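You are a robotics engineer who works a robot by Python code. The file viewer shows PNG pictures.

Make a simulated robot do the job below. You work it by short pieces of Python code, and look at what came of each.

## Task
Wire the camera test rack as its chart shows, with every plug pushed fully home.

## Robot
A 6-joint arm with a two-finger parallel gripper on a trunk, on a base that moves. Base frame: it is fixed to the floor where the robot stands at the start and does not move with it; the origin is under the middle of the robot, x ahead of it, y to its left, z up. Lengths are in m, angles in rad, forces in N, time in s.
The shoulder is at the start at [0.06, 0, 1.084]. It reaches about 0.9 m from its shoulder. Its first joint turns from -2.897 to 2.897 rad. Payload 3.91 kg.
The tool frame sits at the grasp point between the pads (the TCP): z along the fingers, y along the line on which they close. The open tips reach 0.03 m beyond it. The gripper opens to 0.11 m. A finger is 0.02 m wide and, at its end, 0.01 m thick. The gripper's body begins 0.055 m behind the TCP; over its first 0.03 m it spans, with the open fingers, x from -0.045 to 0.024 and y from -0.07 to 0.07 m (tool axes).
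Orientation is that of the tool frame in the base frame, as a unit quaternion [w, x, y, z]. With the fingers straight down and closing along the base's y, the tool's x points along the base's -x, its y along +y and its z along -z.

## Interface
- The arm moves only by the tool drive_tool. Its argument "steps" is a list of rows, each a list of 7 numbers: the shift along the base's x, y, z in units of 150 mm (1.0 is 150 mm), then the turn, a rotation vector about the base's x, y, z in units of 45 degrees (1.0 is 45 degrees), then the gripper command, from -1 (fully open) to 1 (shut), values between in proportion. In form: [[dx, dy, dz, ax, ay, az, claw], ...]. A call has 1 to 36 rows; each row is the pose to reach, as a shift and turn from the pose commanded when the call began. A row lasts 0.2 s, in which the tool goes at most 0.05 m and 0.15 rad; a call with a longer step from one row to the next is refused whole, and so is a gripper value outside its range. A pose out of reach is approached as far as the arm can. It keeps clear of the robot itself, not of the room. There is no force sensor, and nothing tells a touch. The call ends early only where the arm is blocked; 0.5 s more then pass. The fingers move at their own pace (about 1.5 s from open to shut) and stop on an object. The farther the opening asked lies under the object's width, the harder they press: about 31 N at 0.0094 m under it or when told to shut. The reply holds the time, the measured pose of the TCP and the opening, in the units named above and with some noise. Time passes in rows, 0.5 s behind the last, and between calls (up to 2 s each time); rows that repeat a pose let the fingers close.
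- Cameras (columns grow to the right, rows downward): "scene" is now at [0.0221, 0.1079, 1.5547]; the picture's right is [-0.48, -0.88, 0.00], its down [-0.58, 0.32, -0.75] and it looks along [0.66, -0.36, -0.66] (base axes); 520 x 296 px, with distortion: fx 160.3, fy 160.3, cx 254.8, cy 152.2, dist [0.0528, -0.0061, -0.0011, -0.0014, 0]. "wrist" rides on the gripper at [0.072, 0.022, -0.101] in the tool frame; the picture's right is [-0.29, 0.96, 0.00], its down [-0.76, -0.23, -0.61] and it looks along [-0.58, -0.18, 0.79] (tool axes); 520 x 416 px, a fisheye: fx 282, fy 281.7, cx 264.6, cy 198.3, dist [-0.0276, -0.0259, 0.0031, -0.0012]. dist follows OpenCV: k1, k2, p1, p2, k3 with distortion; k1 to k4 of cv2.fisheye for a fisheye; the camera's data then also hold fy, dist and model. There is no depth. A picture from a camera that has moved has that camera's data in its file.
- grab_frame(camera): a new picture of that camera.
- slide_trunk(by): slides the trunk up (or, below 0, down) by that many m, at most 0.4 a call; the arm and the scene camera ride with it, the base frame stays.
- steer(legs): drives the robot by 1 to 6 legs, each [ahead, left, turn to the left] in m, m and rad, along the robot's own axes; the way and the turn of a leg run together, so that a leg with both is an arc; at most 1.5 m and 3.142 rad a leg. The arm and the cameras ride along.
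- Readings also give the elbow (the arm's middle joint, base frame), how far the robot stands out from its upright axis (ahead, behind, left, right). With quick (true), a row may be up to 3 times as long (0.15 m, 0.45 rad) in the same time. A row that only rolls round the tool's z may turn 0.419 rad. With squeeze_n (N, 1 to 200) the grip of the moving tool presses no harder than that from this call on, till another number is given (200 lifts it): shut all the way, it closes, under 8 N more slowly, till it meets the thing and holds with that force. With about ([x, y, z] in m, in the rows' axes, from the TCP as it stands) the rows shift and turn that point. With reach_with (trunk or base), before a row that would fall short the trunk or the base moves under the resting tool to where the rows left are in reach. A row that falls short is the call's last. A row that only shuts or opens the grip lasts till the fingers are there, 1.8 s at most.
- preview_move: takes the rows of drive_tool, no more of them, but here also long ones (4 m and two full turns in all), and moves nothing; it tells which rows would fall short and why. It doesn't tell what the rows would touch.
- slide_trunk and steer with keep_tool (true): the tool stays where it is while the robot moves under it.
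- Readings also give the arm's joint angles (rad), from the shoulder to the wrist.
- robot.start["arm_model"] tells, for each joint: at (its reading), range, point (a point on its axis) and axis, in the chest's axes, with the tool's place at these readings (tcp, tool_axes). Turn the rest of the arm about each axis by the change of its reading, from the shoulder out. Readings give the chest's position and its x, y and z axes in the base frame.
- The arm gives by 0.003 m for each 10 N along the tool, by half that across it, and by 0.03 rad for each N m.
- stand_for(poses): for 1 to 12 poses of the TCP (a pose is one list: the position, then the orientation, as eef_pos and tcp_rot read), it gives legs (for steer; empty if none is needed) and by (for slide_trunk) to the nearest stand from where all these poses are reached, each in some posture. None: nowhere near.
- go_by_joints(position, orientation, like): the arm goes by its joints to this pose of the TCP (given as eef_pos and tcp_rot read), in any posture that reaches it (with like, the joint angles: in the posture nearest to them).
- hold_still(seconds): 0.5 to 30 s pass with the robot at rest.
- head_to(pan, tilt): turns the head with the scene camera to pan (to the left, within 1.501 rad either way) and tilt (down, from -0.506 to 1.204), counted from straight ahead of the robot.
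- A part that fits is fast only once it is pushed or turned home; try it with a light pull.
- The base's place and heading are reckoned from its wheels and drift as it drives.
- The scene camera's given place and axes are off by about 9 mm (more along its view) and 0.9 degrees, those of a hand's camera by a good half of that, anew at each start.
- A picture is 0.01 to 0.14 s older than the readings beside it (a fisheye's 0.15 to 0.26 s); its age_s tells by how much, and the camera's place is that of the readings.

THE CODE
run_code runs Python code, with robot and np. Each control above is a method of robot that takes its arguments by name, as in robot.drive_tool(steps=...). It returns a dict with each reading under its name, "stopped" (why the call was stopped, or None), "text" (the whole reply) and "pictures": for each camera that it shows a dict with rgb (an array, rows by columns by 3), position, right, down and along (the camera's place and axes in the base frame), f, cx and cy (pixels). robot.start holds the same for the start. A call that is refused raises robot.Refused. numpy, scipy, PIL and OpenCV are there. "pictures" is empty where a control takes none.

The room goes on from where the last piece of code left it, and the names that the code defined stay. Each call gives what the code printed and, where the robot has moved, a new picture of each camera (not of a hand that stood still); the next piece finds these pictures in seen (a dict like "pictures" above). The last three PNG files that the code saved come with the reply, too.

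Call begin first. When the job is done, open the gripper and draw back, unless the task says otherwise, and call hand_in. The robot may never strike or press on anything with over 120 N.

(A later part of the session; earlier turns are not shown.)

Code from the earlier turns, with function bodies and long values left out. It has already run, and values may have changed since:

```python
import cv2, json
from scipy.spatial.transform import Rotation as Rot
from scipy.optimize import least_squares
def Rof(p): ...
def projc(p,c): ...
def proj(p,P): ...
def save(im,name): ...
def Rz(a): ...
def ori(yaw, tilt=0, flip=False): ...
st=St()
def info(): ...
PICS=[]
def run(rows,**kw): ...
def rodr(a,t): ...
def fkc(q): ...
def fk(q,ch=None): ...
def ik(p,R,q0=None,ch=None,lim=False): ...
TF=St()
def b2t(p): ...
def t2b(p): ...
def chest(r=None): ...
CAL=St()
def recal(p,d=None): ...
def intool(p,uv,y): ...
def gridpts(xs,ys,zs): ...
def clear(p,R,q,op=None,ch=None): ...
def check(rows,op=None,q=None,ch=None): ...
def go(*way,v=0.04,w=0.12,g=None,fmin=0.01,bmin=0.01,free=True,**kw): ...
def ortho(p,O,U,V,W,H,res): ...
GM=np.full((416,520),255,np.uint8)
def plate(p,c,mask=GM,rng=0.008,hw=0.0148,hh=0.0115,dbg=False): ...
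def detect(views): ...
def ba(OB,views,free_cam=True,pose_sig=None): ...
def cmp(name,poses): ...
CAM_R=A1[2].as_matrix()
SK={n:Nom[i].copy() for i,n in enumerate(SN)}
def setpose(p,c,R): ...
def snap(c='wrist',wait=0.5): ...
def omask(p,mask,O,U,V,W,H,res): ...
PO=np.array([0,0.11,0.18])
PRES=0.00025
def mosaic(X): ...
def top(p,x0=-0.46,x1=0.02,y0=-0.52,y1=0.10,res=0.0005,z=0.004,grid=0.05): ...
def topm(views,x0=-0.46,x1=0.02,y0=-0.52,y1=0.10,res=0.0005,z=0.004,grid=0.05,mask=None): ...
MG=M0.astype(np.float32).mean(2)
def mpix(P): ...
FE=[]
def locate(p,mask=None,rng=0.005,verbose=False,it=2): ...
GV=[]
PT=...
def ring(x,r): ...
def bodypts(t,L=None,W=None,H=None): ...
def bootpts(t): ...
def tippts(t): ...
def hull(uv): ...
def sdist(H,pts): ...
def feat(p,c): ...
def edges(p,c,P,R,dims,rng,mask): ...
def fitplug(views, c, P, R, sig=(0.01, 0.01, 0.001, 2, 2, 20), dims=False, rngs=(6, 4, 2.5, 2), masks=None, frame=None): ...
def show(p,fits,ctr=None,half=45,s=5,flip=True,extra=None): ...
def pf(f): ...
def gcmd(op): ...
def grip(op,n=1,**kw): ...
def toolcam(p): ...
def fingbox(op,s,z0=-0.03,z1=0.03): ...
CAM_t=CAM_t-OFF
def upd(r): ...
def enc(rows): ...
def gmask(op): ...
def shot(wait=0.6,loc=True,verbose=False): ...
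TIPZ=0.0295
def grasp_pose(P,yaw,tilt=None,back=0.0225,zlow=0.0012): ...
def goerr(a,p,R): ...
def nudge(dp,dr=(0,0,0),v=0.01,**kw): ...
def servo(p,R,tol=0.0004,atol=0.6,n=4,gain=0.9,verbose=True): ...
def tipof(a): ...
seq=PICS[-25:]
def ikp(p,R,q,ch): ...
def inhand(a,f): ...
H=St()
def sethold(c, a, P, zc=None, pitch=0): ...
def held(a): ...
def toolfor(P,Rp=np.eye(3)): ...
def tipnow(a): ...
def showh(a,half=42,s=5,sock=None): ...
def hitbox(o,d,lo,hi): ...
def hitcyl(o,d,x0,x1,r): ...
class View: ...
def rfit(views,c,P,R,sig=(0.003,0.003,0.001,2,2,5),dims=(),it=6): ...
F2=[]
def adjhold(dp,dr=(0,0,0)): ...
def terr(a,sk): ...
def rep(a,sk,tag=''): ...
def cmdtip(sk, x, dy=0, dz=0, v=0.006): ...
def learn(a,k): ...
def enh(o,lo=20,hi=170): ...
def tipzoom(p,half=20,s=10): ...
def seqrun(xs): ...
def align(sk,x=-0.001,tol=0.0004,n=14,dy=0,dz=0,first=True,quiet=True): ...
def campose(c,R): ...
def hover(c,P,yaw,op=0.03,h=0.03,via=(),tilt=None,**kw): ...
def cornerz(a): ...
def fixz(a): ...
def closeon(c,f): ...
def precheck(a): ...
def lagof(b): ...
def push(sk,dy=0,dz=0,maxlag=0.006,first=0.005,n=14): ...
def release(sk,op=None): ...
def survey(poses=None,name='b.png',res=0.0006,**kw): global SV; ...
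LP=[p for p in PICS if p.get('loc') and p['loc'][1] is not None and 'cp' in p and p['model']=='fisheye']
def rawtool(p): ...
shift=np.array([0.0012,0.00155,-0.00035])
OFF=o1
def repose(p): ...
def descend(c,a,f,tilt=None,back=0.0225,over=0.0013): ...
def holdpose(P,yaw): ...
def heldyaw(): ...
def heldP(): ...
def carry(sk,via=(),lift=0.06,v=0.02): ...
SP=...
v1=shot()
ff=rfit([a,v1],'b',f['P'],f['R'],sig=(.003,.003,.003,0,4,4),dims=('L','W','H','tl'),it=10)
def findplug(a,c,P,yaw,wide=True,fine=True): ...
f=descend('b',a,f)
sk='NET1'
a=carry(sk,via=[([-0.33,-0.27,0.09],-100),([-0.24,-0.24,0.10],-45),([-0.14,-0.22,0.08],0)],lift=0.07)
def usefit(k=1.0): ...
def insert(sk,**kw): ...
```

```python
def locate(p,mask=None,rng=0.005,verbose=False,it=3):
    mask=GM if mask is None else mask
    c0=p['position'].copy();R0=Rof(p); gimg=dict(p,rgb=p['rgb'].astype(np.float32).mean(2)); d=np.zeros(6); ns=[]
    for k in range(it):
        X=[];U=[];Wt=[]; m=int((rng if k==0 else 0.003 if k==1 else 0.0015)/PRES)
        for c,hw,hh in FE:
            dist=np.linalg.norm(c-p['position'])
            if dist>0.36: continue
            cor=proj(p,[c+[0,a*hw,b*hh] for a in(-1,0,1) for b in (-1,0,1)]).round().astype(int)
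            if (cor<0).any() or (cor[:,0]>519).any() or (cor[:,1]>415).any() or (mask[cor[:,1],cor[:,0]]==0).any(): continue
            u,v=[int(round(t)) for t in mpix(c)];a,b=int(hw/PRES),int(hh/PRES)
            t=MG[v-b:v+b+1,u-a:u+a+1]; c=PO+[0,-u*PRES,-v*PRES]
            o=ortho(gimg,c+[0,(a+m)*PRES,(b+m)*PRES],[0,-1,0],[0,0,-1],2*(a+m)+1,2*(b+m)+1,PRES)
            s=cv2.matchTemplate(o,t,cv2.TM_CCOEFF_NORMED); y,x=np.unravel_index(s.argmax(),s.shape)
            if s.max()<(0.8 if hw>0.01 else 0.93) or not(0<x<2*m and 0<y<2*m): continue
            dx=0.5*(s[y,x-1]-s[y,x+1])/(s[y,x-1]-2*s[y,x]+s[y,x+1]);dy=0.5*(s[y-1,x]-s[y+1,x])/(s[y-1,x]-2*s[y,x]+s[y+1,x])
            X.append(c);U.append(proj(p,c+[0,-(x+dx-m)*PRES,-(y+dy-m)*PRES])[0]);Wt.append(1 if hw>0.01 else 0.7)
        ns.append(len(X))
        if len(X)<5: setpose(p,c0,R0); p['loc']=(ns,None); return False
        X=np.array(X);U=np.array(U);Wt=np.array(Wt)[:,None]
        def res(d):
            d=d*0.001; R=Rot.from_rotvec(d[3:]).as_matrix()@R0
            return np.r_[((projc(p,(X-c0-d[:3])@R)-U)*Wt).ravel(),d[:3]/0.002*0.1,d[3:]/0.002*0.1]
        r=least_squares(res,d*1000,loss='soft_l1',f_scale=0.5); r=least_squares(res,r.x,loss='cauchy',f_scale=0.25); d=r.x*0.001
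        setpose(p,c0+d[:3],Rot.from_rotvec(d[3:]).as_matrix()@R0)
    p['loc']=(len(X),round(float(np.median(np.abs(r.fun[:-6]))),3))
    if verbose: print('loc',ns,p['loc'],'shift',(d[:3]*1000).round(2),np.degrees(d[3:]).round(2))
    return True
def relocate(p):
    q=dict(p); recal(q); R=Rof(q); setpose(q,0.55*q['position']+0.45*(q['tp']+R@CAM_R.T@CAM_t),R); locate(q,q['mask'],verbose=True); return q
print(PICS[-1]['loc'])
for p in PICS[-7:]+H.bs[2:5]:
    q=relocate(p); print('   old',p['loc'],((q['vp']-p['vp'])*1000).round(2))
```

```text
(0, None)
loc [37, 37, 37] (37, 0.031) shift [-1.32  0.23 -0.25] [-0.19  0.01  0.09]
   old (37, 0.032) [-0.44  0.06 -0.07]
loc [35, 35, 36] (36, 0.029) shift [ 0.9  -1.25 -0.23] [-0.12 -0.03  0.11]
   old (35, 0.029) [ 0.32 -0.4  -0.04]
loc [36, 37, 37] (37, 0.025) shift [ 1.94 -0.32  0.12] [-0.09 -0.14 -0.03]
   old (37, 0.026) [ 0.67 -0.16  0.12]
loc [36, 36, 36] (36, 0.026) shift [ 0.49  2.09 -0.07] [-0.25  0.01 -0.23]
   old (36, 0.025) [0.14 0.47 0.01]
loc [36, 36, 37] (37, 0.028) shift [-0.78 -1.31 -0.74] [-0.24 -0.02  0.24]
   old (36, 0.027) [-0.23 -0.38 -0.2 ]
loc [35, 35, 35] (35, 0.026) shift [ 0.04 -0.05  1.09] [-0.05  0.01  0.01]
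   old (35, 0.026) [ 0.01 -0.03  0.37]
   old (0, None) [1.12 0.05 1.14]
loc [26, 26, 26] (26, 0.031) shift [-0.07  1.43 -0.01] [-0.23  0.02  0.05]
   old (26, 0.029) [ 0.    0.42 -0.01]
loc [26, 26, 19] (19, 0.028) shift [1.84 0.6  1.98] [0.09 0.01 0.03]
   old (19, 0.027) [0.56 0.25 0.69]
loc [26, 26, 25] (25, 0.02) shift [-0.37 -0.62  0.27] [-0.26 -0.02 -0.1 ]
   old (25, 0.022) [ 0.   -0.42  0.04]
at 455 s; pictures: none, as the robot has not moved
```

```python
import inspect
def locate(p,mask=None,rng=0.005,verbose=False,it=2):
    mask=GM if mask is None else mask
    c0=p['position'].copy();R0=Rof(p); grey=p['rgb'].astype(np.float32).mean(2); d=np.zeros(6); ns=[]
    for k in range(it):
        gimg=dict(p,rgb=grey)
        X=[];U=[];Wt=[]; m=int((rng if k==0 else 0.002)/PRES)
        for c,hw,hh in FE:
            dist=np.linalg.norm(c-p['position'])
            if dist>0.36: continue
            cor=proj(p,[c+[0,a*hw,b*hh] for a in(-1,0,1) for b in (-1,0,1)]).round().astype(int)
            if (cor<0).any() or (cor[:,0]>519).any() or (cor[:,1]>415).any() or (mask[cor[:,1],cor[:,0]]==0).any(): continue
            u,v=[int(round(t)) for t in mpix(c)];a,b=int(hw/PRES),int(hh/PRES)
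            t=MG[v-b:v+b+1,u-a:u+a+1]; c=PO+[0,-u*PRES,-v*PRES]
            o=ortho(gimg,c+[0,(a+m)*PRES,(b+m)*PRES],[0,-1,0],[0,0,-1],2*(a+m)+1,2*(b+m)+1,PRES)
            s=cv2.matchTemplate(o,t,cv2.TM_CCOEFF_NORMED); y,x=np.unravel_index(s.argmax(),s.shape)
            if s.max()<(0.8 if hw>0.01 else 0.93) or not(0<x<2*m and 0<y<2*m): continue
            dx=0.5*(s[y,x-1]-s[y,x+1])/(s[y,x-1]-2*s[y,x]+s[y,x+1]);dy=0.5*(s[y-1,x]-s[y+1,x])/(s[y-1,x]-2*s[y,x]+s[y+1,x])
            X.append(c);U.append(proj(p,c+[0,-(x+dx-m)*PRES,-(y+dy-m)*PRES])[0]);Wt.append(1 if hw>0.01 else 0.7)
        ns.append(len(X))
        if len(X)<5: setpose(p,c0,R0); p['loc']=(ns,None); return False
        X=np.array(X);U=np.array(U);Wt=np.array(Wt)[:,None]
        def res(d):
            d=d*0.001; R=Rot.from_rotvec(d[3:]).as_matrix()@R0
            return np.r_[((projc(p,(X-c0-d[:3])@R)-U)*Wt).ravel(),d[:3]/0.002*0.1,d[3:]/0.002*0.1]
        r=least_squares(res,d*1000,loss='soft_l1',f_scale=0.5); r=least_squares(res,r.x,loss='cauchy',f_scale=0.25); d=r.x*0.001
        setpose(p,c0+d[:3],Rot.from_rotvec(d[3:]).as_matrix()@R0)
    p['loc']=(len(X),round(float(np.median(np.abs(r.fun[:-6]))),3))
    if verbose: print('loc',ns,p['loc'],'shift',(d[:3]*1000).round(2),np.degrees(d[3:]).round(2))
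    return True
# pictures taken before the frame shift
idshift=max(p['id'] for p in LP)
ALL=[p for p in PICS if 'loc' in p and 'cp' in p]
for p in ALL:
    if p['id']<=idshift and not p.get('shifted'): p['pos0']=p['pos0']+shift; p['shifted']=1
    recal(p); R=Rof(p); setpose(p,p['position'],R); p['ok']=locate(p,p.get('mask',GM))
E=np.array([(p['vp']-p['cp'])*1000 for p in seq]); print('step test',E.std(0).round(2)); print((E-E.mean(0)).T.round(2))
LP=[p for p in ALL if p['ok'] and p['loc'][0]>=10]
def yawof(p): R=p['vR']; return np.degrees(np.arctan2(-R[0,1],R[1,1]))
for nm,fn in (('tool',lambda p:p['vp']-rawtool(p)[0]),('cam',lambda p:p['position']-p['pos0']-p['R0']@CAL.d[:3])):
    A=[np.c_[np.eye(3)*0.3,np.zeros((3,3))]];B=[np.zeros(3)]
    for p in LP:
        w=1 if abs(yawof(p))>10 else 0.25; A.append(np.c_[p['vR'],np.eye(3)]*w);B.append(fn(p)*w)
    print(nm,(np.linalg.lstsq(np.vstack(A),np.concatenate(B),rcond=None)[0]*1000).round(2))
print(np.degrees(np.mean([Rot.from_matrix(p['R0'].T@Rof(p)).as_rotvec() for p in LP],0)),np.degrees(CAL.d[3:]))
```

```text
step test [0.27 0.33 0.3 ]
[[ 0.11  0.11 -0.08 -0.24 -0.22 -0.39 -0.12 -0.1  -0.31  0.44  0.21  0.23  0.44  0.29  0.3   0.18 -0.06 -0.2  -0.32  0.39 -0.01 -0.19 -0.43  0.3  -0.36]
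 [ 0.01  0.02  0.34  0.39 -0.13 -0.09 -0.26  0.24  0.26  0.24 -0.26 -0.24 -0.94 -0.37 -0.4   0.15 -0.36  0.09  0.4   0.07  0.16 -0.21 -0.03  0.24  0.7 ]
 [ 0.07 -0.05  0.25  0.43  0.41  0.54 -0.02 -0.01  0.19  0.32 -0.03 -0.55 -0.04 -0.47  0.07 -0.24 -0.11  0.04  0.15 -0.54 -0.1   0.07  0.1  -0.62  0.13]]
tool [ 0.94  0.95 -0.55 -0.09 -0.72  0.52]
cam [-0.38  1.21  1.16 -0.95 -1.17  0.76]
[-0.3362  0.1529 -0.0324] [-0.3206  0.1582 -0.0083]
at 455 s; pictures: none, as the robot has not moved
```

```python
shift2=np.array([-0.0003,-0.0008,0.00055])
o1=np.mean([p['vR'].T@(p['vp']-rawtool(p)[0]-shift2) for p in LP],0)
o2=np.mean([Rof(p).T@(p['position']-p['pos0']-shift2) for p in LP],0)
print(o1*1000,o2*1000)
st.p=st.p-st.R@OFF+shift2; OFF=o1; st.p=st.p+st.R@OFF; CAL.d[:3]=o2; TF.t=TF.t-TF.R@shift2; upd(st.r)
print('touch',[round(cornerz(p)*1000,2) for p in ALL if p['ok'] and cornerz(p)<0.005])
for k in range(4):
    pf(rfit(GV,F2[k]['c'],F2[k]['P'],Rz(F2[k]['ypr'][0]),sig=(.003,.003,.003,0,5,5),it=6))
for p in [p for p in ALL if p['id']>ALL[-8]['id']]: print(p['ok'],(terr(p,sk)*1000).round(2))
```

```text
[ 0.746   1.079  -0.4116] [1.5445 0.7096 0.5895]
touch [np.float64(4.18), np.float64(2.28), np.float64(2.69), np.float64(3.73), np.float64(1.87), np.float64(0.71), np.float64(0.71), np.float64(0.63), np.float64(0.63), np.float64(0.63), np.float64(0.81)]
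g P [ -53.19 -194.43    4.82] ypr [0.3 0.7 0. ] dims {} [0.16, 0.12, 0.21, 0.0, 0.5, 0.3] 2.09
g P [ -55.54 -236.19    4.66] ypr [2.4 2.6 0. ] dims {} [0.17, 0.12, 0.21, 0.0, 0.5, 0.4] 1.92
y P [ -87.61 -302.68    4.99] ypr [-28.2  -0.2   0. ] dims {} [0.09, 0.06, 0.13, 0.0, 0.3, 0.1] 2.52
y P [ -95.54 -343.45    5.04] ypr [-23.5  -0.6   0. ] dims {} [0.12, 0.09, 0.16, 0.0, 0.3, 0.2] 2.57
True [-1.99 -1.36  1.17]
True [-3.12 -0.84  0.3 ]
True [-1.63 -0.65  1.28]
True [-2.43  0.29  0.3 ]
True [-1.36 -0.62  1.31]
True [-0.78 -0.05  0.11]
True [-1.72  0.98 -0.85]
at 455 s; pictures: none, as the robot has not moved
```

```python
ZT=0.0007; PT['y']['zc']=PT['r']['zc']=0.0052
def align(sk,x=-0.0015,tol=0.00035,n=10,dy=0,dz=0,first=True,quiet=True):
    if first:
        a=shot(); H.bias=a['cp']-a['vp']; H.rb=st.R@a['vR'].T
    for i in range(n):
        xx_=x-0.002 if (first and i<1) else x
        if i>=2:
            tp,tR=toolfor(SK[sk]+[xx_-PT[H.c]['tl'],dy,dz]); Rc=H.rb@tR
            run([(tp+H.bias+[-0.0025,0,0],Rc,st.g),(tp+H.bias,Rc,st.g)])
        else: cmdtip(sk,xx_,dy,dz)
        a=shot(wait=0.5)
        if not a['ok']: raise RuntimeError('not located')
        e=terr(a,sk)-[xx_,dy,dz]
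        good=np.abs(e[1:]).max()<tol and xx_==x and abs(e[0])<0.001
        if not quiet or good or i==n-1: rep(a,sk,'align%d'%i)
        if good: break
        learn(a,0.7 if i<2 else 0.5)
    return a
cmdtip(sk,-0.006); ok=insert(sk)
```

```text
align7 tip [-1.88 -0.16 -0.1 ] ypr [ 0.1 -0.1  0. ] lag [0.4 0.3 0.2] (35, 0.026) 0.0135
  push tip [2.08 0.01 0.2 ] ypr [0.2 0.1 0. ] lag [ 1.4  0.1 -0.2] (36, 0.023) 0.0135
  push tip [4.77 0.12 0.22] ypr [0.1 0.2 0. ] lag [ 1.6 -0.  -0.5] (35, 0.029) 0.0135
  push tip [6.63 0.2  0.22] ypr [0.1 0.4 0. ] lag [ 2.7 -0.2 -0.8] (36, 0.024) 0.0135
  push tip [9.16 0.18 0.21] ypr [0.2 0.4 0. ] lag [ 3.2 -0.3 -0.9] (36, 0.026) 0.0135
  push tip [11.37  0.17  0.16] ypr [0.1 0.6 0. ] lag [ 3.7 -0.4 -1.1] (37, 0.025) 0.0135
  push tip [11.45  0.17  0.14] ypr [0.1 0.7 0. ] lag [ 5.9 -0.5 -1.2] (37, 0.023) 0.0135
  push tip [11.47  0.17  0.14] ypr [0.2 0.8 0.1] lag [ 5.9 -0.5 -1.4] (37, 0.021) 0.0135
home? True
at 473 s; pictures: scene, wrist, a.png
```

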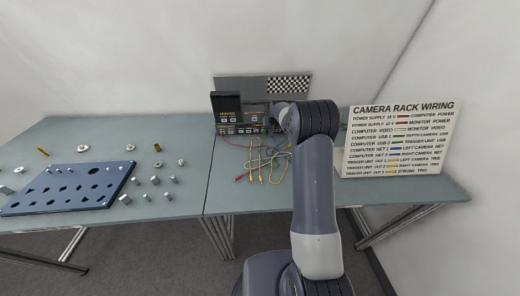

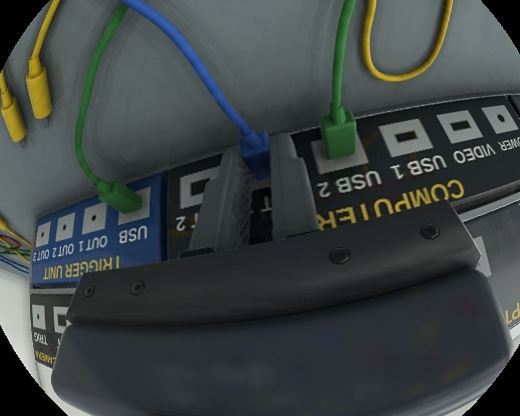

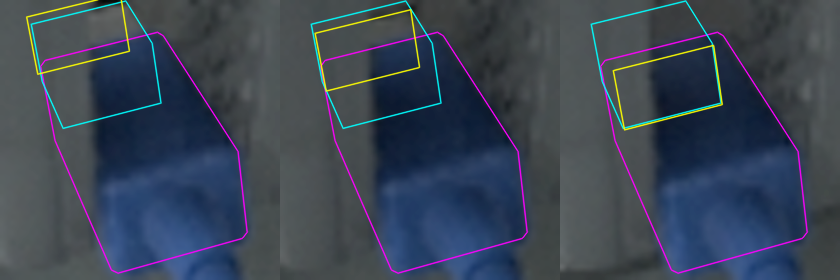

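```python
release(sk)
go((st.p+[-0.04,0,0.06],None),free=False,g=1)
survey(SP[::-1],res=0.0007);
```

```text
relax tip [11.45  0.13  0.18] ypr [-0.2  0.2  0.1] lag [ 1.1 -0.7 -0.5] (37, 0.029) 0.0135
at 486 s; pictures: scene, wrist, b.png
```

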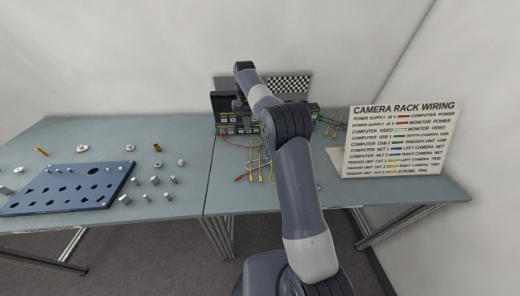

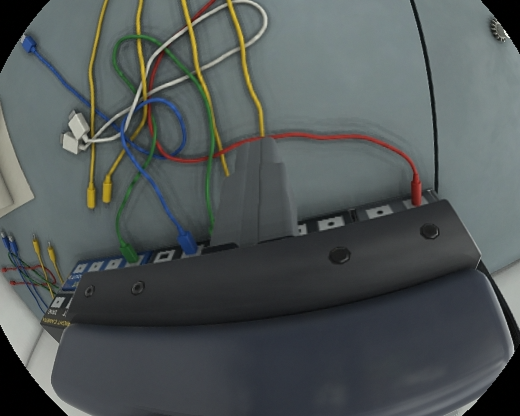

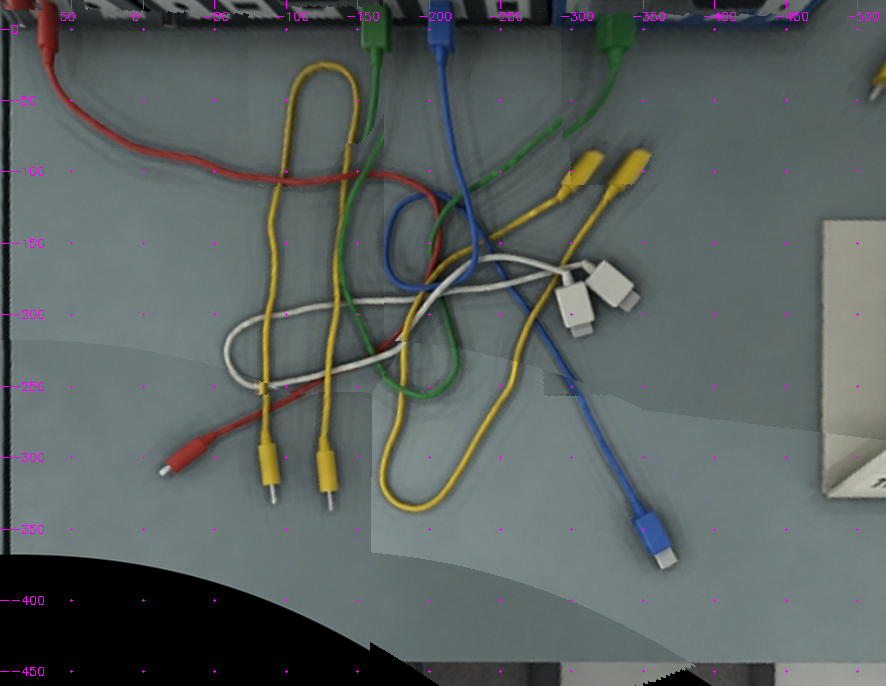

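```python
V=[]
for p,R in [([-0.19,-0.215,0.075],ori(0,-8)),([-0.18,-0.26,0.075],ori(-90,-5))]:
    go((p,R),free=False,g=-1); V.append(shot(wait=1.5))
save(np.hstack([enh(top(a,-0.29,-0.07,-0.36,-0.12,0.0003,0.008),10,200) for a in V]),'a.png')
```

```text
at 495 s; pictures: scene, wrist, a.png
```

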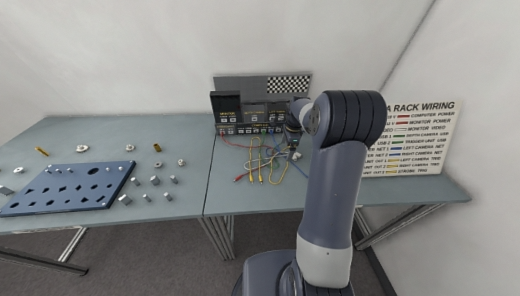

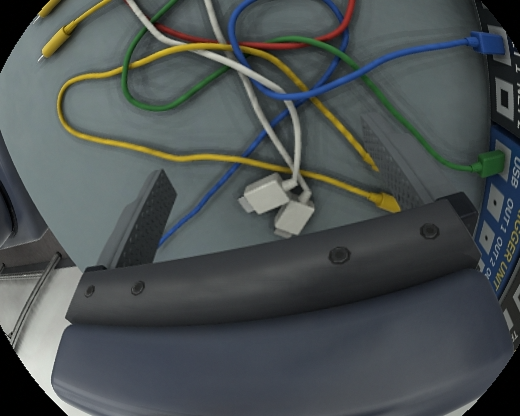

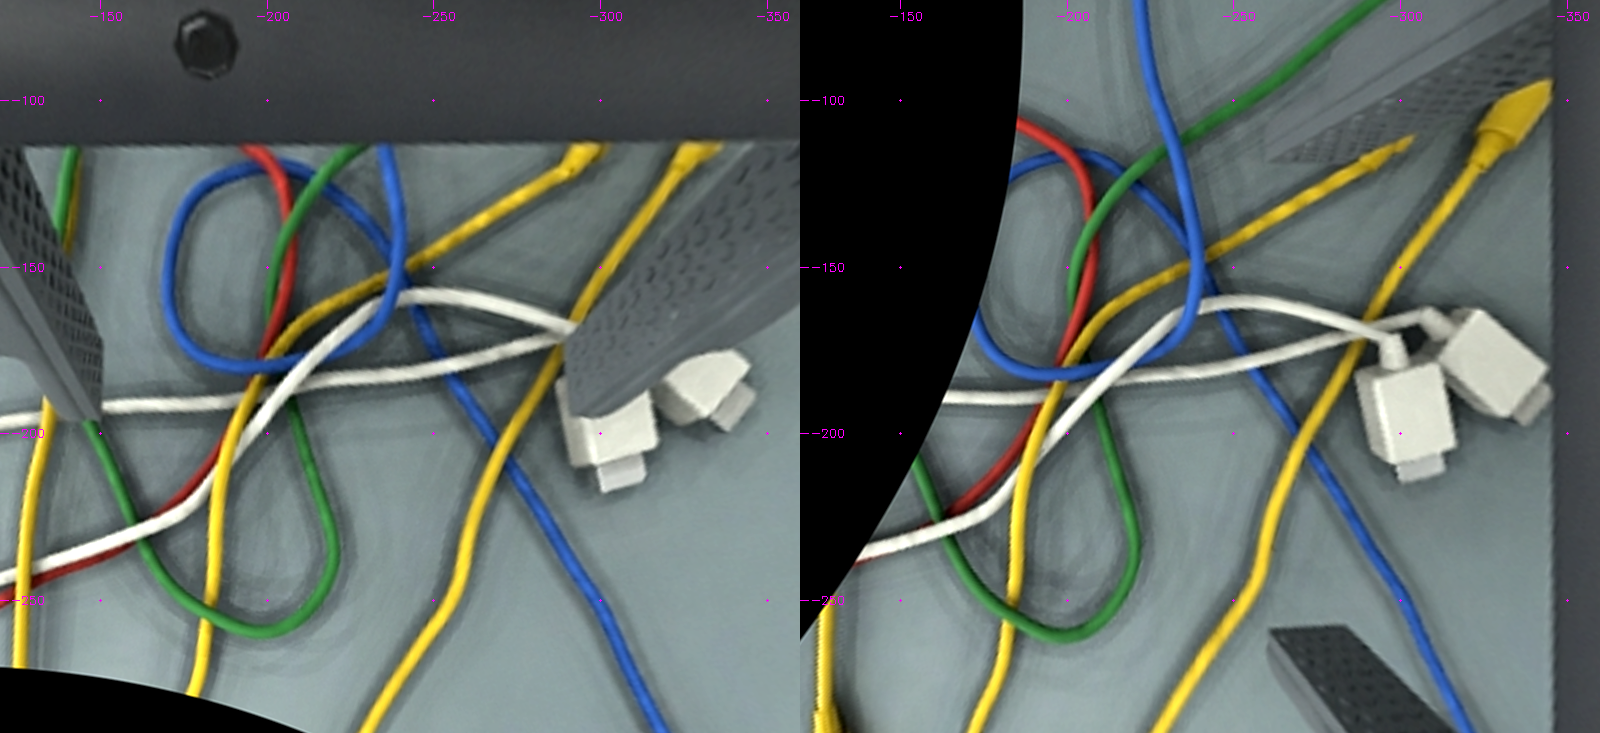

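```python
PT['w'].update(L=0.027,W=0.0212,H=0.0105,zc=0.0057,tl=0.0085)
go(([-0.2,-0.31,0.075],ori(-150,5)),free=False); V.append(shot())
go(([-0.2,-0.33,0.075],ori(-60,10)),free=False); V.append(shot())
FW=[]
for P,yaw in (([-0.207,-0.304],-172),([-0.188,-0.334],-128)):
    f=findplug(V[2],'w',P,yaw); pf(f)
    f=rfit(V[1:],'w',f['P'],f['R'],sig=(.003,.003,.003,4,4,4),dims=('L','W','H','tl'),it=8); pf(f); FW.append(f)
def foot(o,x1,y1,res,P,yaw,op,back=0.0225,col=(0,255,255),tilt=28):
    R=Rz(yaw); c,s_=np.cos(np.radians(tilt)),np.tan(np.radians(tilt))
    for sg in(-1,1):
        q=np.array([[-back-0.01*s_,sg*op/2,0],[-back+0.02*c,sg*op/2,0],[-back+0.02*c,sg*(op/2+0.01),0],[-back-0.01*s_,sg*(op/2+0.01),0]])@R.T+np.r_[P[:2],0]
        cv2.polylines(o,[np.c_[(y1-q[:,1])/res,(x1-q[:,0])/res].round().astype(np.int32)],True,col,1)
o=enh(top(V[2],-0.25,-0.13,-0.38,-0.25,0.00025,0.008),10,220); foot(o,-0.13,-0.25,0.00025,FW[0]['P'],FW[0]['ypr'][0],0.027); foot(o,-0.13,-0.25,0.00025,FW[1]['P'],FW[1]['ypr'][0],0.027,col=(255,0,255))
save(np.hstack([o,show(V[3],FW,half=60,s=4)]),'a.png')
```

```text
w P [-209.5  -307.61    5.7 ] ypr [-163.5   -0.5   -0. ] dims {} [(113, 154)] 2.96
w P [-205.78 -306.32    4.25] ypr [-164.2    6.7    0.5] dims {'L': 27.68, 'W': 20.95, 'H': 8.99, 'tl': 8.42} [0.16, 0.09, 0.17, 0.8, 0.5, 0.3] 2.44
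w P [-186.08 -336.98    5.7 ] ypr [-130.2   -2.5   -0. ] dims {} [(136, 158)] 2.46
w P [-186.78 -337.18    3.81] ypr [-130.1   -0.9    1.6] dims {'L': 27.44, 'W': 20.28, 'H': 10.67, 'tl': 9.17} [0.14, 0.09, 0.23, 0.9, 0.6, 0.3] 2.69
at 501 s; pictures: scene, wrist, a.png
```

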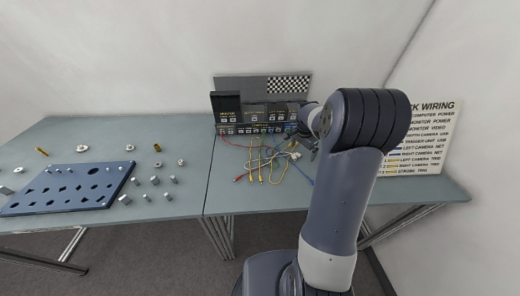

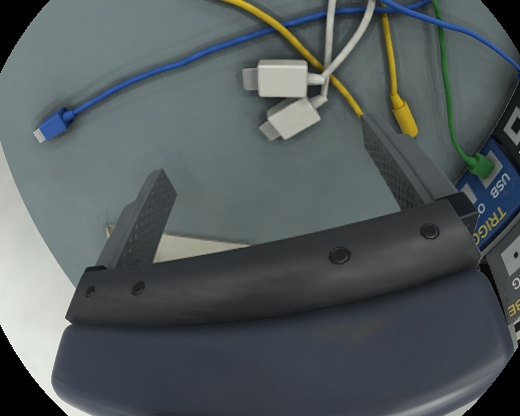

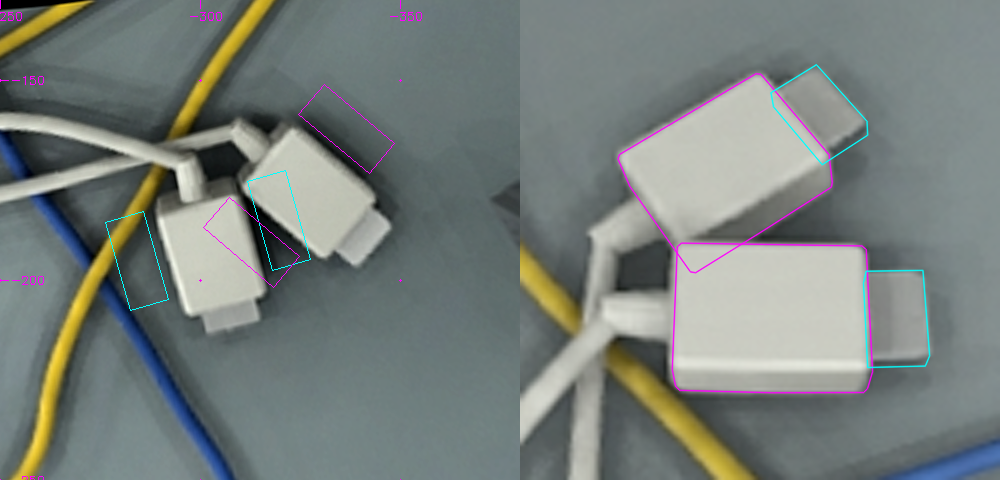

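```python
def pinch_pose(C,yaw,z,tilt=0):
    R=ori(yaw,tilt); return np.array([C[0],C[1],z])-R@np.array([0,0,TIPZ+0.0007]),R
f=FW[0]; C=f['P']+0.002*Rz(-164)[:,0]
pp,pR=pinch_pose(C,-162,0.0035)
go((pp+[0,0,0.06],ori(-110,3)),(pp+[0,0,0.05],pR),(pp+[0,0,0.016],pR),free=False,g=gcmd(0.028))
a=shot(wait=1.0); ff=rfit([a],'w',f['P'],f['R'],sig=(.003,.003,0,0,2,4)); pf(ff); print(inhand(a,ff)[0]*1000, (a['cp']-a['vp'])*1000)
save(show(a,[ff],half=60,s=4),'a.png')
```

```text
w P [-205.74 -306.15    4.26] ypr [-163.9    5.3    0.5] dims {} [0.16, 0.11, 0.0, 0.0, 0.7, 0.3] 2.67
[ 3.4192  1.9367 46.3783] [ 2.01   -1.4372 -0.9252]
at 506 s; pictures: scene, wrist, a.png
```

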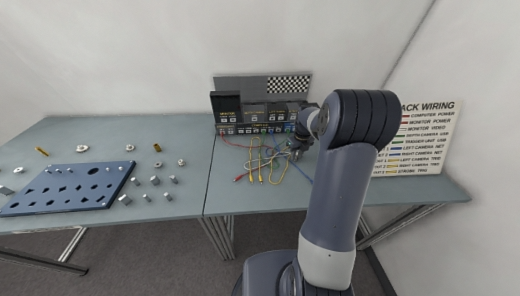

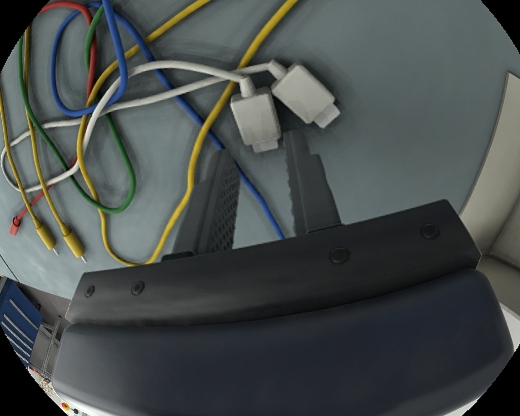

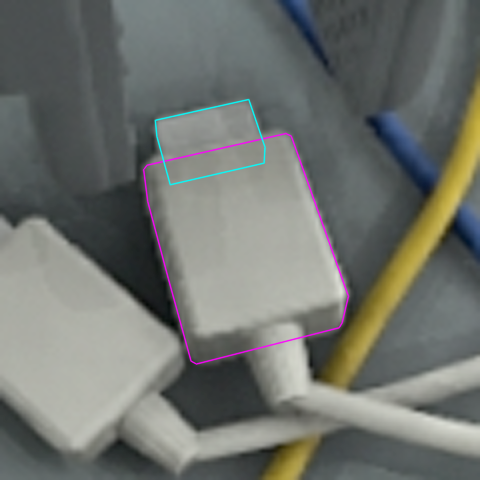

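```python
nudge(st.R@np.array([0.0017,0.0017,0])); nudge([0,0,-0.0165],v=0.006)
a=shot(); grip(0); b=shot(); print(st.r['opening'],(st.mp-st.p)*1000)
if 0.017<st.r['opening']<0.024:
    pp,pR=pinch_pose([-0.27,-0.372],-130,0.0035)
    go((st.p+[0,0,0.014],None),(pp+[0,0,0.014],pR),(pp+[0,0,0.0015],pR),free=False,v=0.012,w=0.08,fmin=0)
    c_=shot(); grip(0.034); go((st.p+[0,0,0.05],None),free=False,fmin=0,v=0.02)
    d=shot(); save(enh(top(d,-0.34,-0.08,-0.46,-0.18,0.0005,0.006),10,220),'a.png')
```

```text
0.0203 [-2.8182 -2.4725  8.7998]
at 516 s; pictures: scene, wrist, a.png
```

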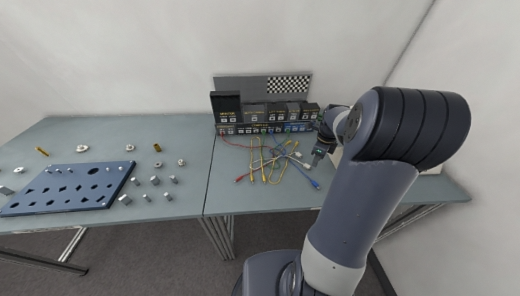

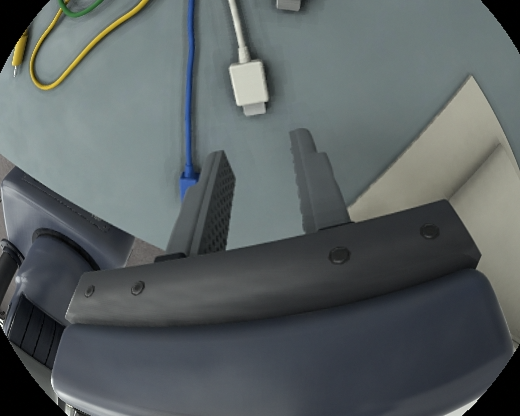

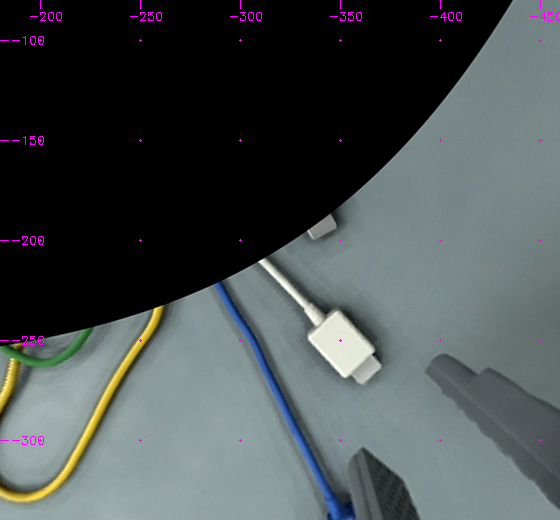

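```python
PT['w'].update(L=0.027,W=0.021,H=0.0093,zc=0.0051,tl=0.0088)
def descend(c,a,f,tilt=None,back=0.0225,over=0.0018):
    gp,gR=grasp_pose(f['P'],f['ypr'][0],tilt,back,zlow=0.017); b1=a['cp']-a['vp']
    rb=st.R@a['vR'].T
    go((gp+b1,rb@gR),free=False,v=0.015,fmin=0.003,bmin=0.004)
    a=shot(); f=findplug(a,c,f['P'],f['ypr'][0]); b2=a['cp']-a['vp']; rb=st.R@a['vR'].T
    gp,gR=grasp_pose(f['P'],f['ypr'][0],tilt,back,zlow=ZT-over); bb=(b1+b2)/2
    for dz in (0.007,0):
        go((gp+bb+[0,0,dz],rb@gR),free=False,v=0.006,fmin=-0.008,bmin=0.004)
        lag=(st.mp-(st.p-bb))[2]
        if lag>(0.0028 if dz else over+0.0022):
            a=shot(); save(show(a,[f],half=60,s=4),'a.png'); nudge([0,0,0.015]); raise RuntimeError('held up by %.1f mm at dz %.3f'%(lag*1000,dz))
    return f
a,f=hover('w',[-0.262,-0.358],-135,op=0.031)
ff=rfit([a,d],'w',f['P'],f['R'],sig=(.003,.003,.003,0,4,4),dims=('L','W','H','tl'),it=8); pf(ff)
f=descend('w',a,f); closeon('w',f)
sk='CVID'
a=carry(sk,via=[([-0.23,-0.28,0.09],-90),([-0.19,-0.19,0.10],-30),([-0.13,-0.11,0.08],0)],lift=0.06)
```

```text
w P [-264.37 -361.33    5.1 ] ypr [-136.6   -1.3   -0. ] dims {} [(113, 147)] 2.55
w P [-260.27 -358.8     6.65] ypr [-136.7    0.7   -0. ] dims {'L': 26.59, 'W': 20.19, 'H': 11.95, 'tl': 9.36} [0.24, 0.1, 0.48, 0.0, 1.4, 0.3] 2.41
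touch dz 0.17 in hand [-10.9   0.   35.6] dyaw -0.2 [(136, 163)] 2.82
open 0.0197 in-hand fit [-0.53 -0.5   0.  ] [ 0.   0.3 -0.9] 2.6
   tip [-14.12  -1.02  -1.13] ypr [ 0.2  0.4 -0.2] lag [-0.3  0.8 -0.5] (31, 0.029) 0.0197
in-hand fit now [-1.68 -0.28  0.  ] [ 0.   1.6 -0.7] 2.9 open 0.0197
at 532 s; pictures: scene, wrist, a.png
```

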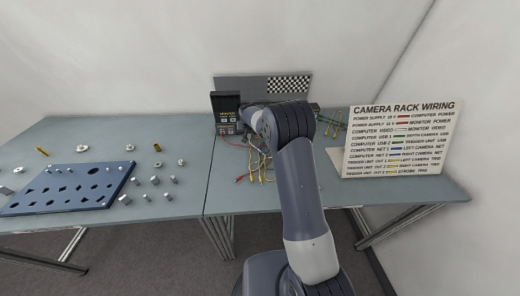

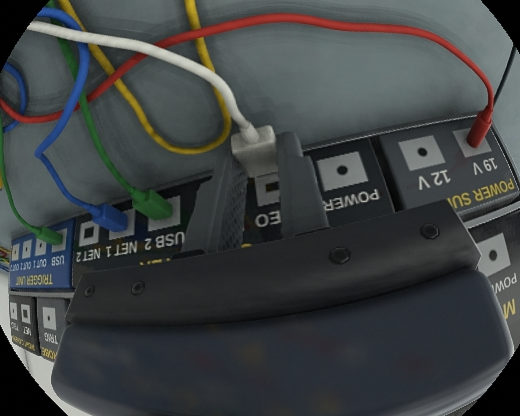

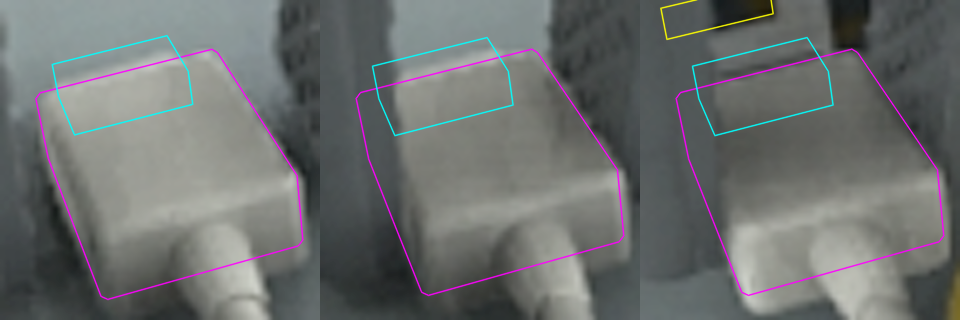

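```python
h=held(H.a3)
ff=rfit([H.a3],'w',h['P'],h['R'],sig=(.003,.001,.001,0,1,1),dims=('L','W','H'),it=12); pf(ff); print(ff['x'][:3]*1000)
for p in (H.a1,H.a2):
    h=held(p) if p is H.a2 else H.f1; f_=rfit([p],'w',h['P'],h['R'],sig=(.003,.001,.001,0,1,1),dims=('L','W','H'),it=12); pf(f_); print(f_['x'][:3]*1000)
save(np.hstack([enh(show(H.a3,[ff],half=36,s=6),20,200),enh(show(H.a3,[],ctr=ff['P']-0.012*ff['R'][:,0],half=36,s=6),20,200)]),'a.png')
```

```text
w P [-25.28 -90.23  24.8 ] ypr [ 0.3  0.4 -0.2] dims {'L': 26.07, 'W': 20.27, 'H': 11.38} [1.06, 0.31, 0.66, 0.0, 0.9, 0.6] 2.8
[-2.3594 -0.1819 -0.3487]
w P [-263.45 -360.3     5.28] ypr [-137.7   -1.1    0. ] dims {'L': 28.6, 'W': 20.43, 'H': 9.8} [0.85, 0.22, 0.53, 0.0, 0.8, 0.4] 2.72
[-0.7096  0.0526  0.1913]
w P [-263.63 -358.46    5.17] ypr [-137.7    0.     0.1] dims {'L': 27.52, 'W': 20.44, 'H': 10.91} [1.35, 0.37, 0.74, 0.0, 0.9, 0.6] 2.48
[-0.8697 -0.2701  0.0689]
at 532 s; pictures: a.png
```

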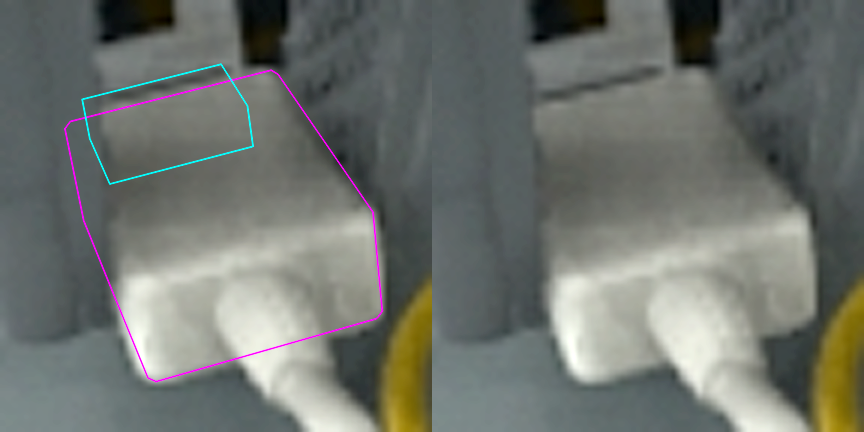

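```python
PT['w'].update(L=0.0268,W=0.0203,H=0.0111,zc=0.0059,tl=0.009)
adjhold([-0.003,0,0.0008]); f3=precheck(H.a3); adjhold([f3['x'][0],0,0])
ok=insert(sk)
```

```text
in-hand fit now [-0.89  0.17 -0.01] [ 0.   1.4 -0. ] 2.9 open 0.0197
  align3 tip [-1.01 -0.06  0.24] ypr [ 0.1 -0.1 -0.1] lag [-0.5  0.  -0.2] (34, 0.034) 0.0197
  push tip [1.67 0.28 0.29] ypr [-0.   0.2 -0.2] lag [ 1.7 -0.4 -0.4] (35, 0.033) 0.0197
  push tip [4.21 0.45 0.31] ypr [ 0.   0.3 -0.2] lag [ 2.1 -0.7 -0.7] (36, 0.03) 0.0197
  push tip [6.68 0.22 0.33] ypr [ 0.1  0.4 -0.1] lag [ 2.7 -0.6 -0.9] (37, 0.034) 0.0197
  push tip [7.16 0.17 0.29] ypr [ 0.1  0.7 -0.1] lag [ 5.  -0.7 -1.2] (35, 0.028) 0.0197
  push tip [7.17 0.16 0.28] ypr [ 0.1  0.8 -0.1] lag [ 6.  -0.8 -1.5] (35, 0.028) 0.0197
home? True
at 544 s; pictures: scene, wrist, a.png
```

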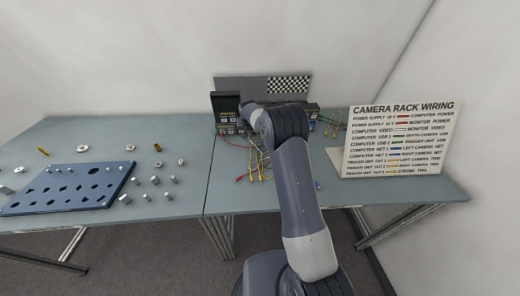

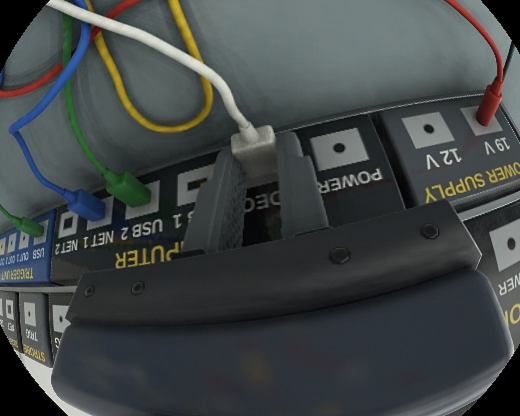

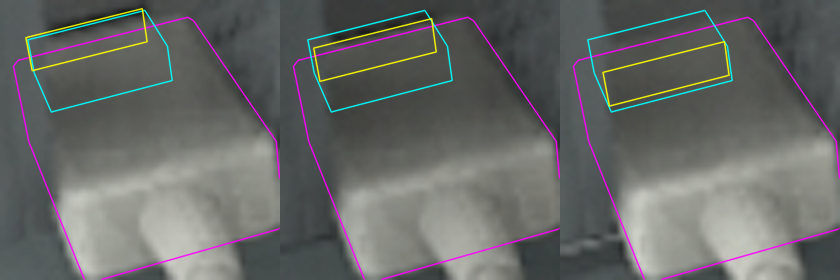

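```python
release(sk); PT['w']['zc']=0.0056
go((st.p+[-0.05,0,0.07],None),free=False,g=gcmd(0.09))
def graze(ys,z=0.205,zs=0.030,name='a.png',socks=None,yaw=-150,x=-0.016):
    V=[]
    for y in ys:
        T=campose([x,y,z],ori(yaw,-12)); go(T,free=False); V.append(shot(loc=False))
    return V
def grazeimg(V,socks,zoff=0.004):
    ims=[]
    for n in socks:
        a=min(V,key=lambda a:abs(a['position'][1]-SK[n][1]))
        o=enh(ortho(a,[0.012,SK[n][1]+0.02,SK[n][2]+zoff],[0,-1,0],[-1,0,0],267,370,0.00015),10,210); cv2.putText(o,n,(4,360),0,.7,(255,0,255),2); ims.append(o)
    return np.hstack(ims)
go(([-0.15,-0.12,0.14],ori(-70,0)),([-0.15,-0.12,0.15],ori(-145,-5)),free=False)
GZ=graze([-0.1,-0.26])
go(([-0.15,-0.25,0.15],ori(-145,-5)),([-0.15,-0.25,0.16],ori(-70,0)),([-0.15,-0.28,0.17],ori(0,-8)),free=False,g=1)
save(grazeimg(GZ,['CVID','USB2','NET1','TUSB']),'a.png')
survey(SP[::-1],res=0.0007);
```

```text
relax tip [7.13 0.15 0.33] ypr [ 0.1  0.2 -0. ] lag [ 1.1 -0.8 -0.7] (34, 0.036) 0.0197
at 569 s; pictures: scene, wrist, a.png, b.png
```

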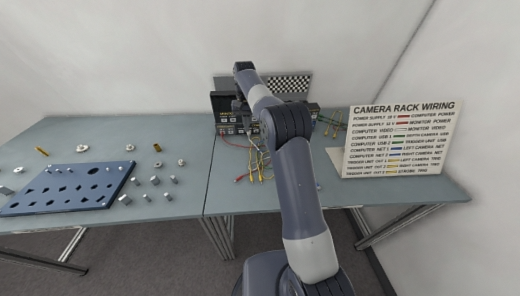

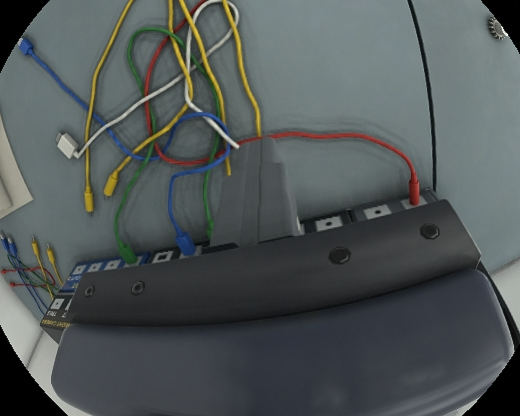

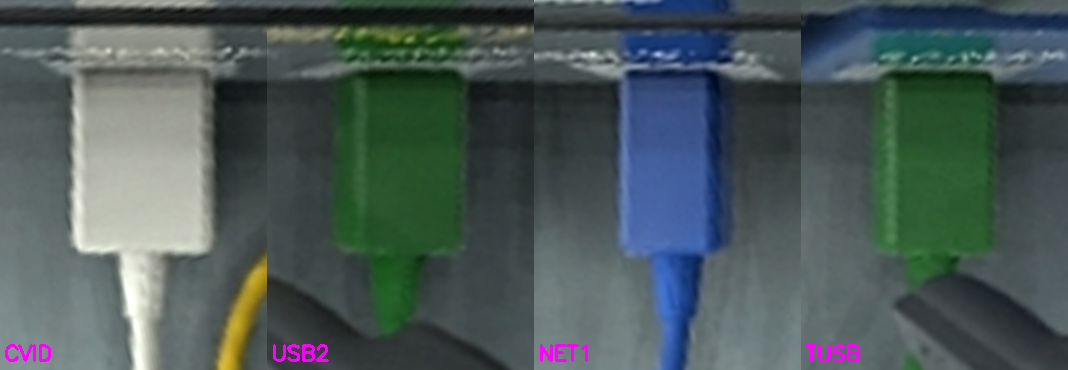

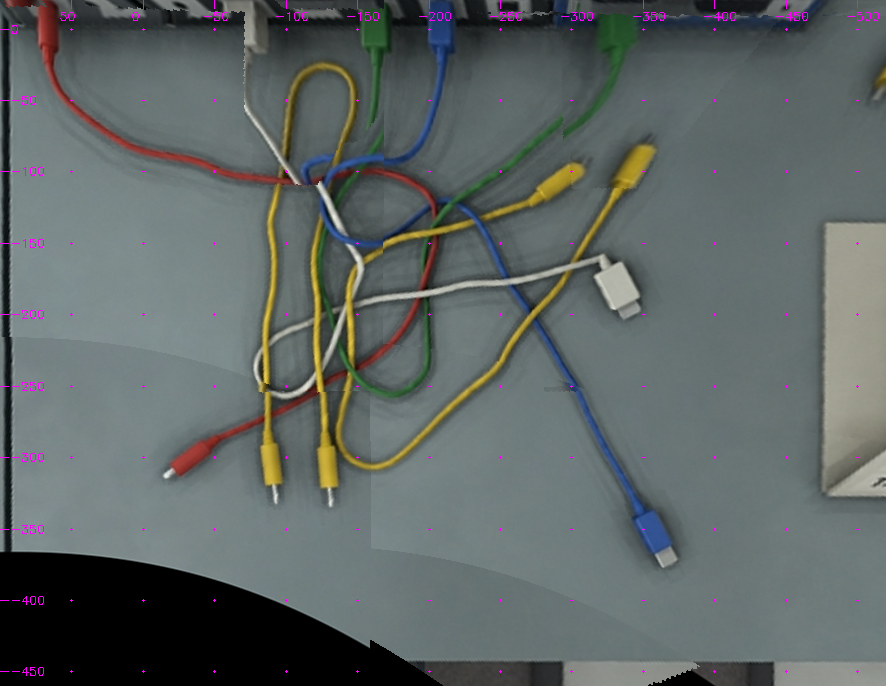

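```python
def pick(c,P,yaw,via=(),op=None,tilt=None,back=0.0225,**kw):
    op=op or PT[c]['W']+0.013
    a,f=hover(c,P,yaw,op=op,via=via,tilt=tilt,**kw); H.ha,H.hf=a,f
    n=f['n'][0]
    if n[0]<0.55*n[1] or f['rms']>4.5 or np.linalg.norm(f['P'][:2]-np.array(P[:2]))>0.014:
        save(show(a,[f],half=70,s=4),'a.png'); raise RuntimeError('poor fit')
    f=descend(c,a,f,tilt,back); closeon(c,f)
    if not PT[c]['W']-0.003<st.r['opening']<PT[c]['W']+0.002: raise RuntimeError('odd opening')
def place(P,yaw,via=(),lift=0.05,op=None):
    zc=PT[H.c]['zc']; P=np.array([P[0],P[1],zc]); b=np.array([0.0,0,-0.001])
    way=[(st.p+[0,0,lift],st.R)]+[holdpose(p,y) for p,y in via]+[holdpose(P+[0,0,0.03],yaw)]
    go(*way,v=0.02,w=0.1,fmin=-0.008,bmin=0.004,free=False)
    go(holdpose(P+b+[0,0,0.001],yaw),v=0.008,fmin=-0.008,bmin=0.004,free=False)
    print('place lag',((st.mp-st.p)*1000).round(1))
    grip(op or PT[H.c]['W']+0.012); go((st.p+[0,0,0.045],None),free=False,fmin=-0.008,v=0.015)
    a=shot(); f=findplug(a,H.c,P,yaw); pf(f); save(show(a,[f],half=70,s=3),'a.png'); return f
pick('y',[-0.096,-0.303],-55,via=[([-0.15,-0.22,0.15],ori(-30,15))])
PARK={}
PARK['YB']=place([-0.365,-0.235],-125,via=[([-0.18,-0.28,0.06],-80),([-0.29,-0.25,0.06],-120)])
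```

```text
y P [ -98.77 -300.95    5.2 ] ypr [-53.6   0.2   0. ] dims {} [(100, 119)] 2.9
touch dz 0.29 in hand [-12.6  -1.4  36.7] dyaw -0.8 [(102, 123)] 2.86
open 0.0105 in-hand fit [ 1.07 -0.35 -0.  ] [ 0.  -1.8 -0.1] 3.6
place lag [-1.8  0.6  0.5]
y P [-363.14 -220.47    5.2 ] ypr [-161.6    2.1    0. ] dims {} [(97, 123)] 3.29
at 587 s; pictures: scene, wrist, a.png
```

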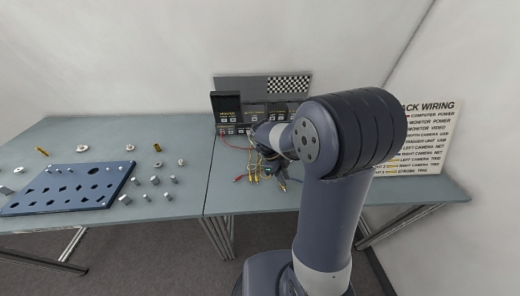

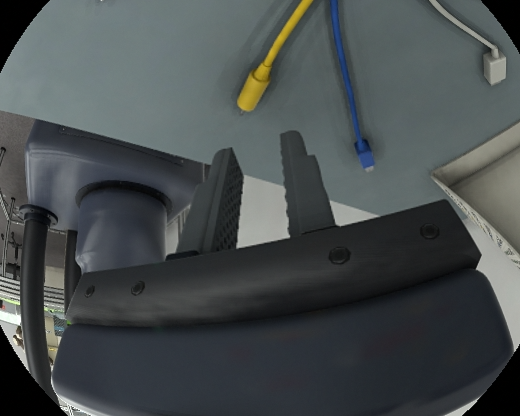

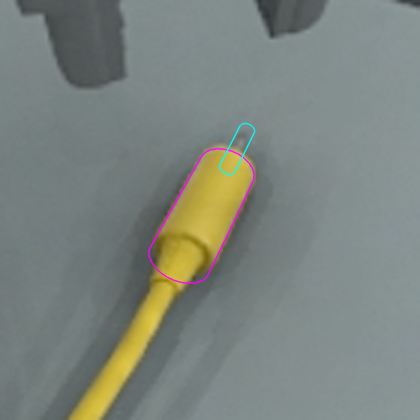

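```python
go(([-0.28,-0.27,0.15],ori(-70,10)),([-0.2,-0.3,0.13],ori(-30,5)),free=False,g=gcmd(0.08))
d=shot(wait=1); save(enh(top(d,-0.3,-0.03,-0.46,-0.14,0.0005,0.006),10,220),'b.png')
f=findplug(d,'y',[-0.083,-0.352],-33); pf(f)
```

```text
y P [ -92.44 -360.24    5.2 ] ypr [-30.9  -0.1   0. ] dims {} [(58, 71)] 2.55
at 591 s; pictures: scene, wrist, b.png
```

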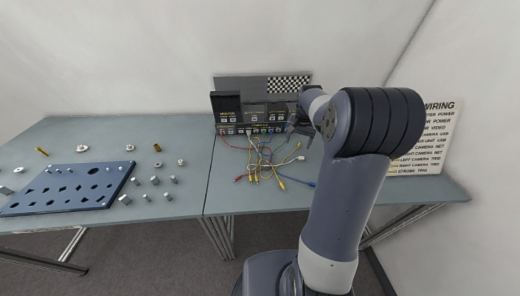

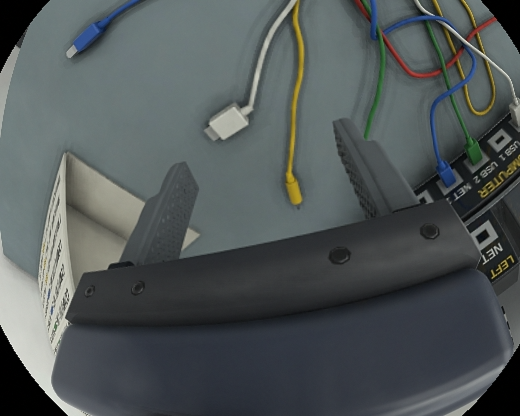

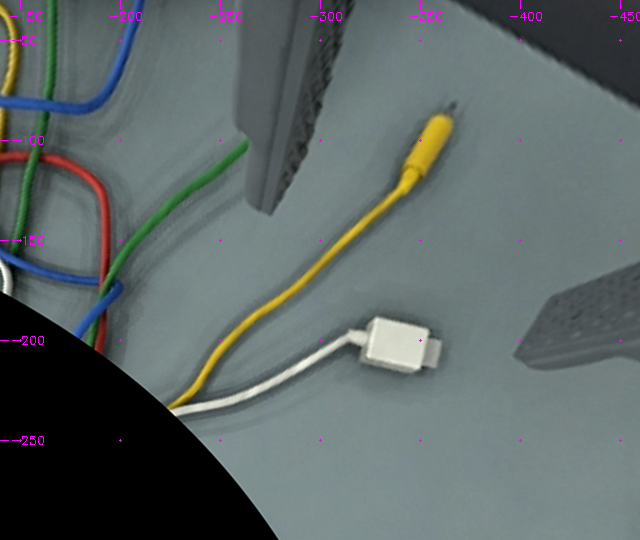

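```python
pick('y',f['P'],f['ypr'][0])
sk='OUT1'; a=carry(sk,lift=0.035)
```

```text
y P [ -91.81 -360.6     5.2 ] ypr [-31.    0.7   0. ] dims {} [(96, 115)] 2.92
touch dz -0.03 in hand [-11.1   2.2  35.8] dyaw -0.2 [(87, 125)] 3.51
open 0.0107 in-hand fit [ 0.8  -0.54 -0.01] [ 0.   0.1 -0.7] 4.2
   tip [-13.62  -0.07  -2.28] ypr [ 0.4  0.  -0.1] lag [-0.5  0.   1.8] (17, 0.028) 0.0107
in-hand fit now [ 1.75 -0.11 -0.  ] [ 0.  -1.6  0.8] 4.4 open 0.0107
at 601 s; pictures: scene, wrist, a.png
```

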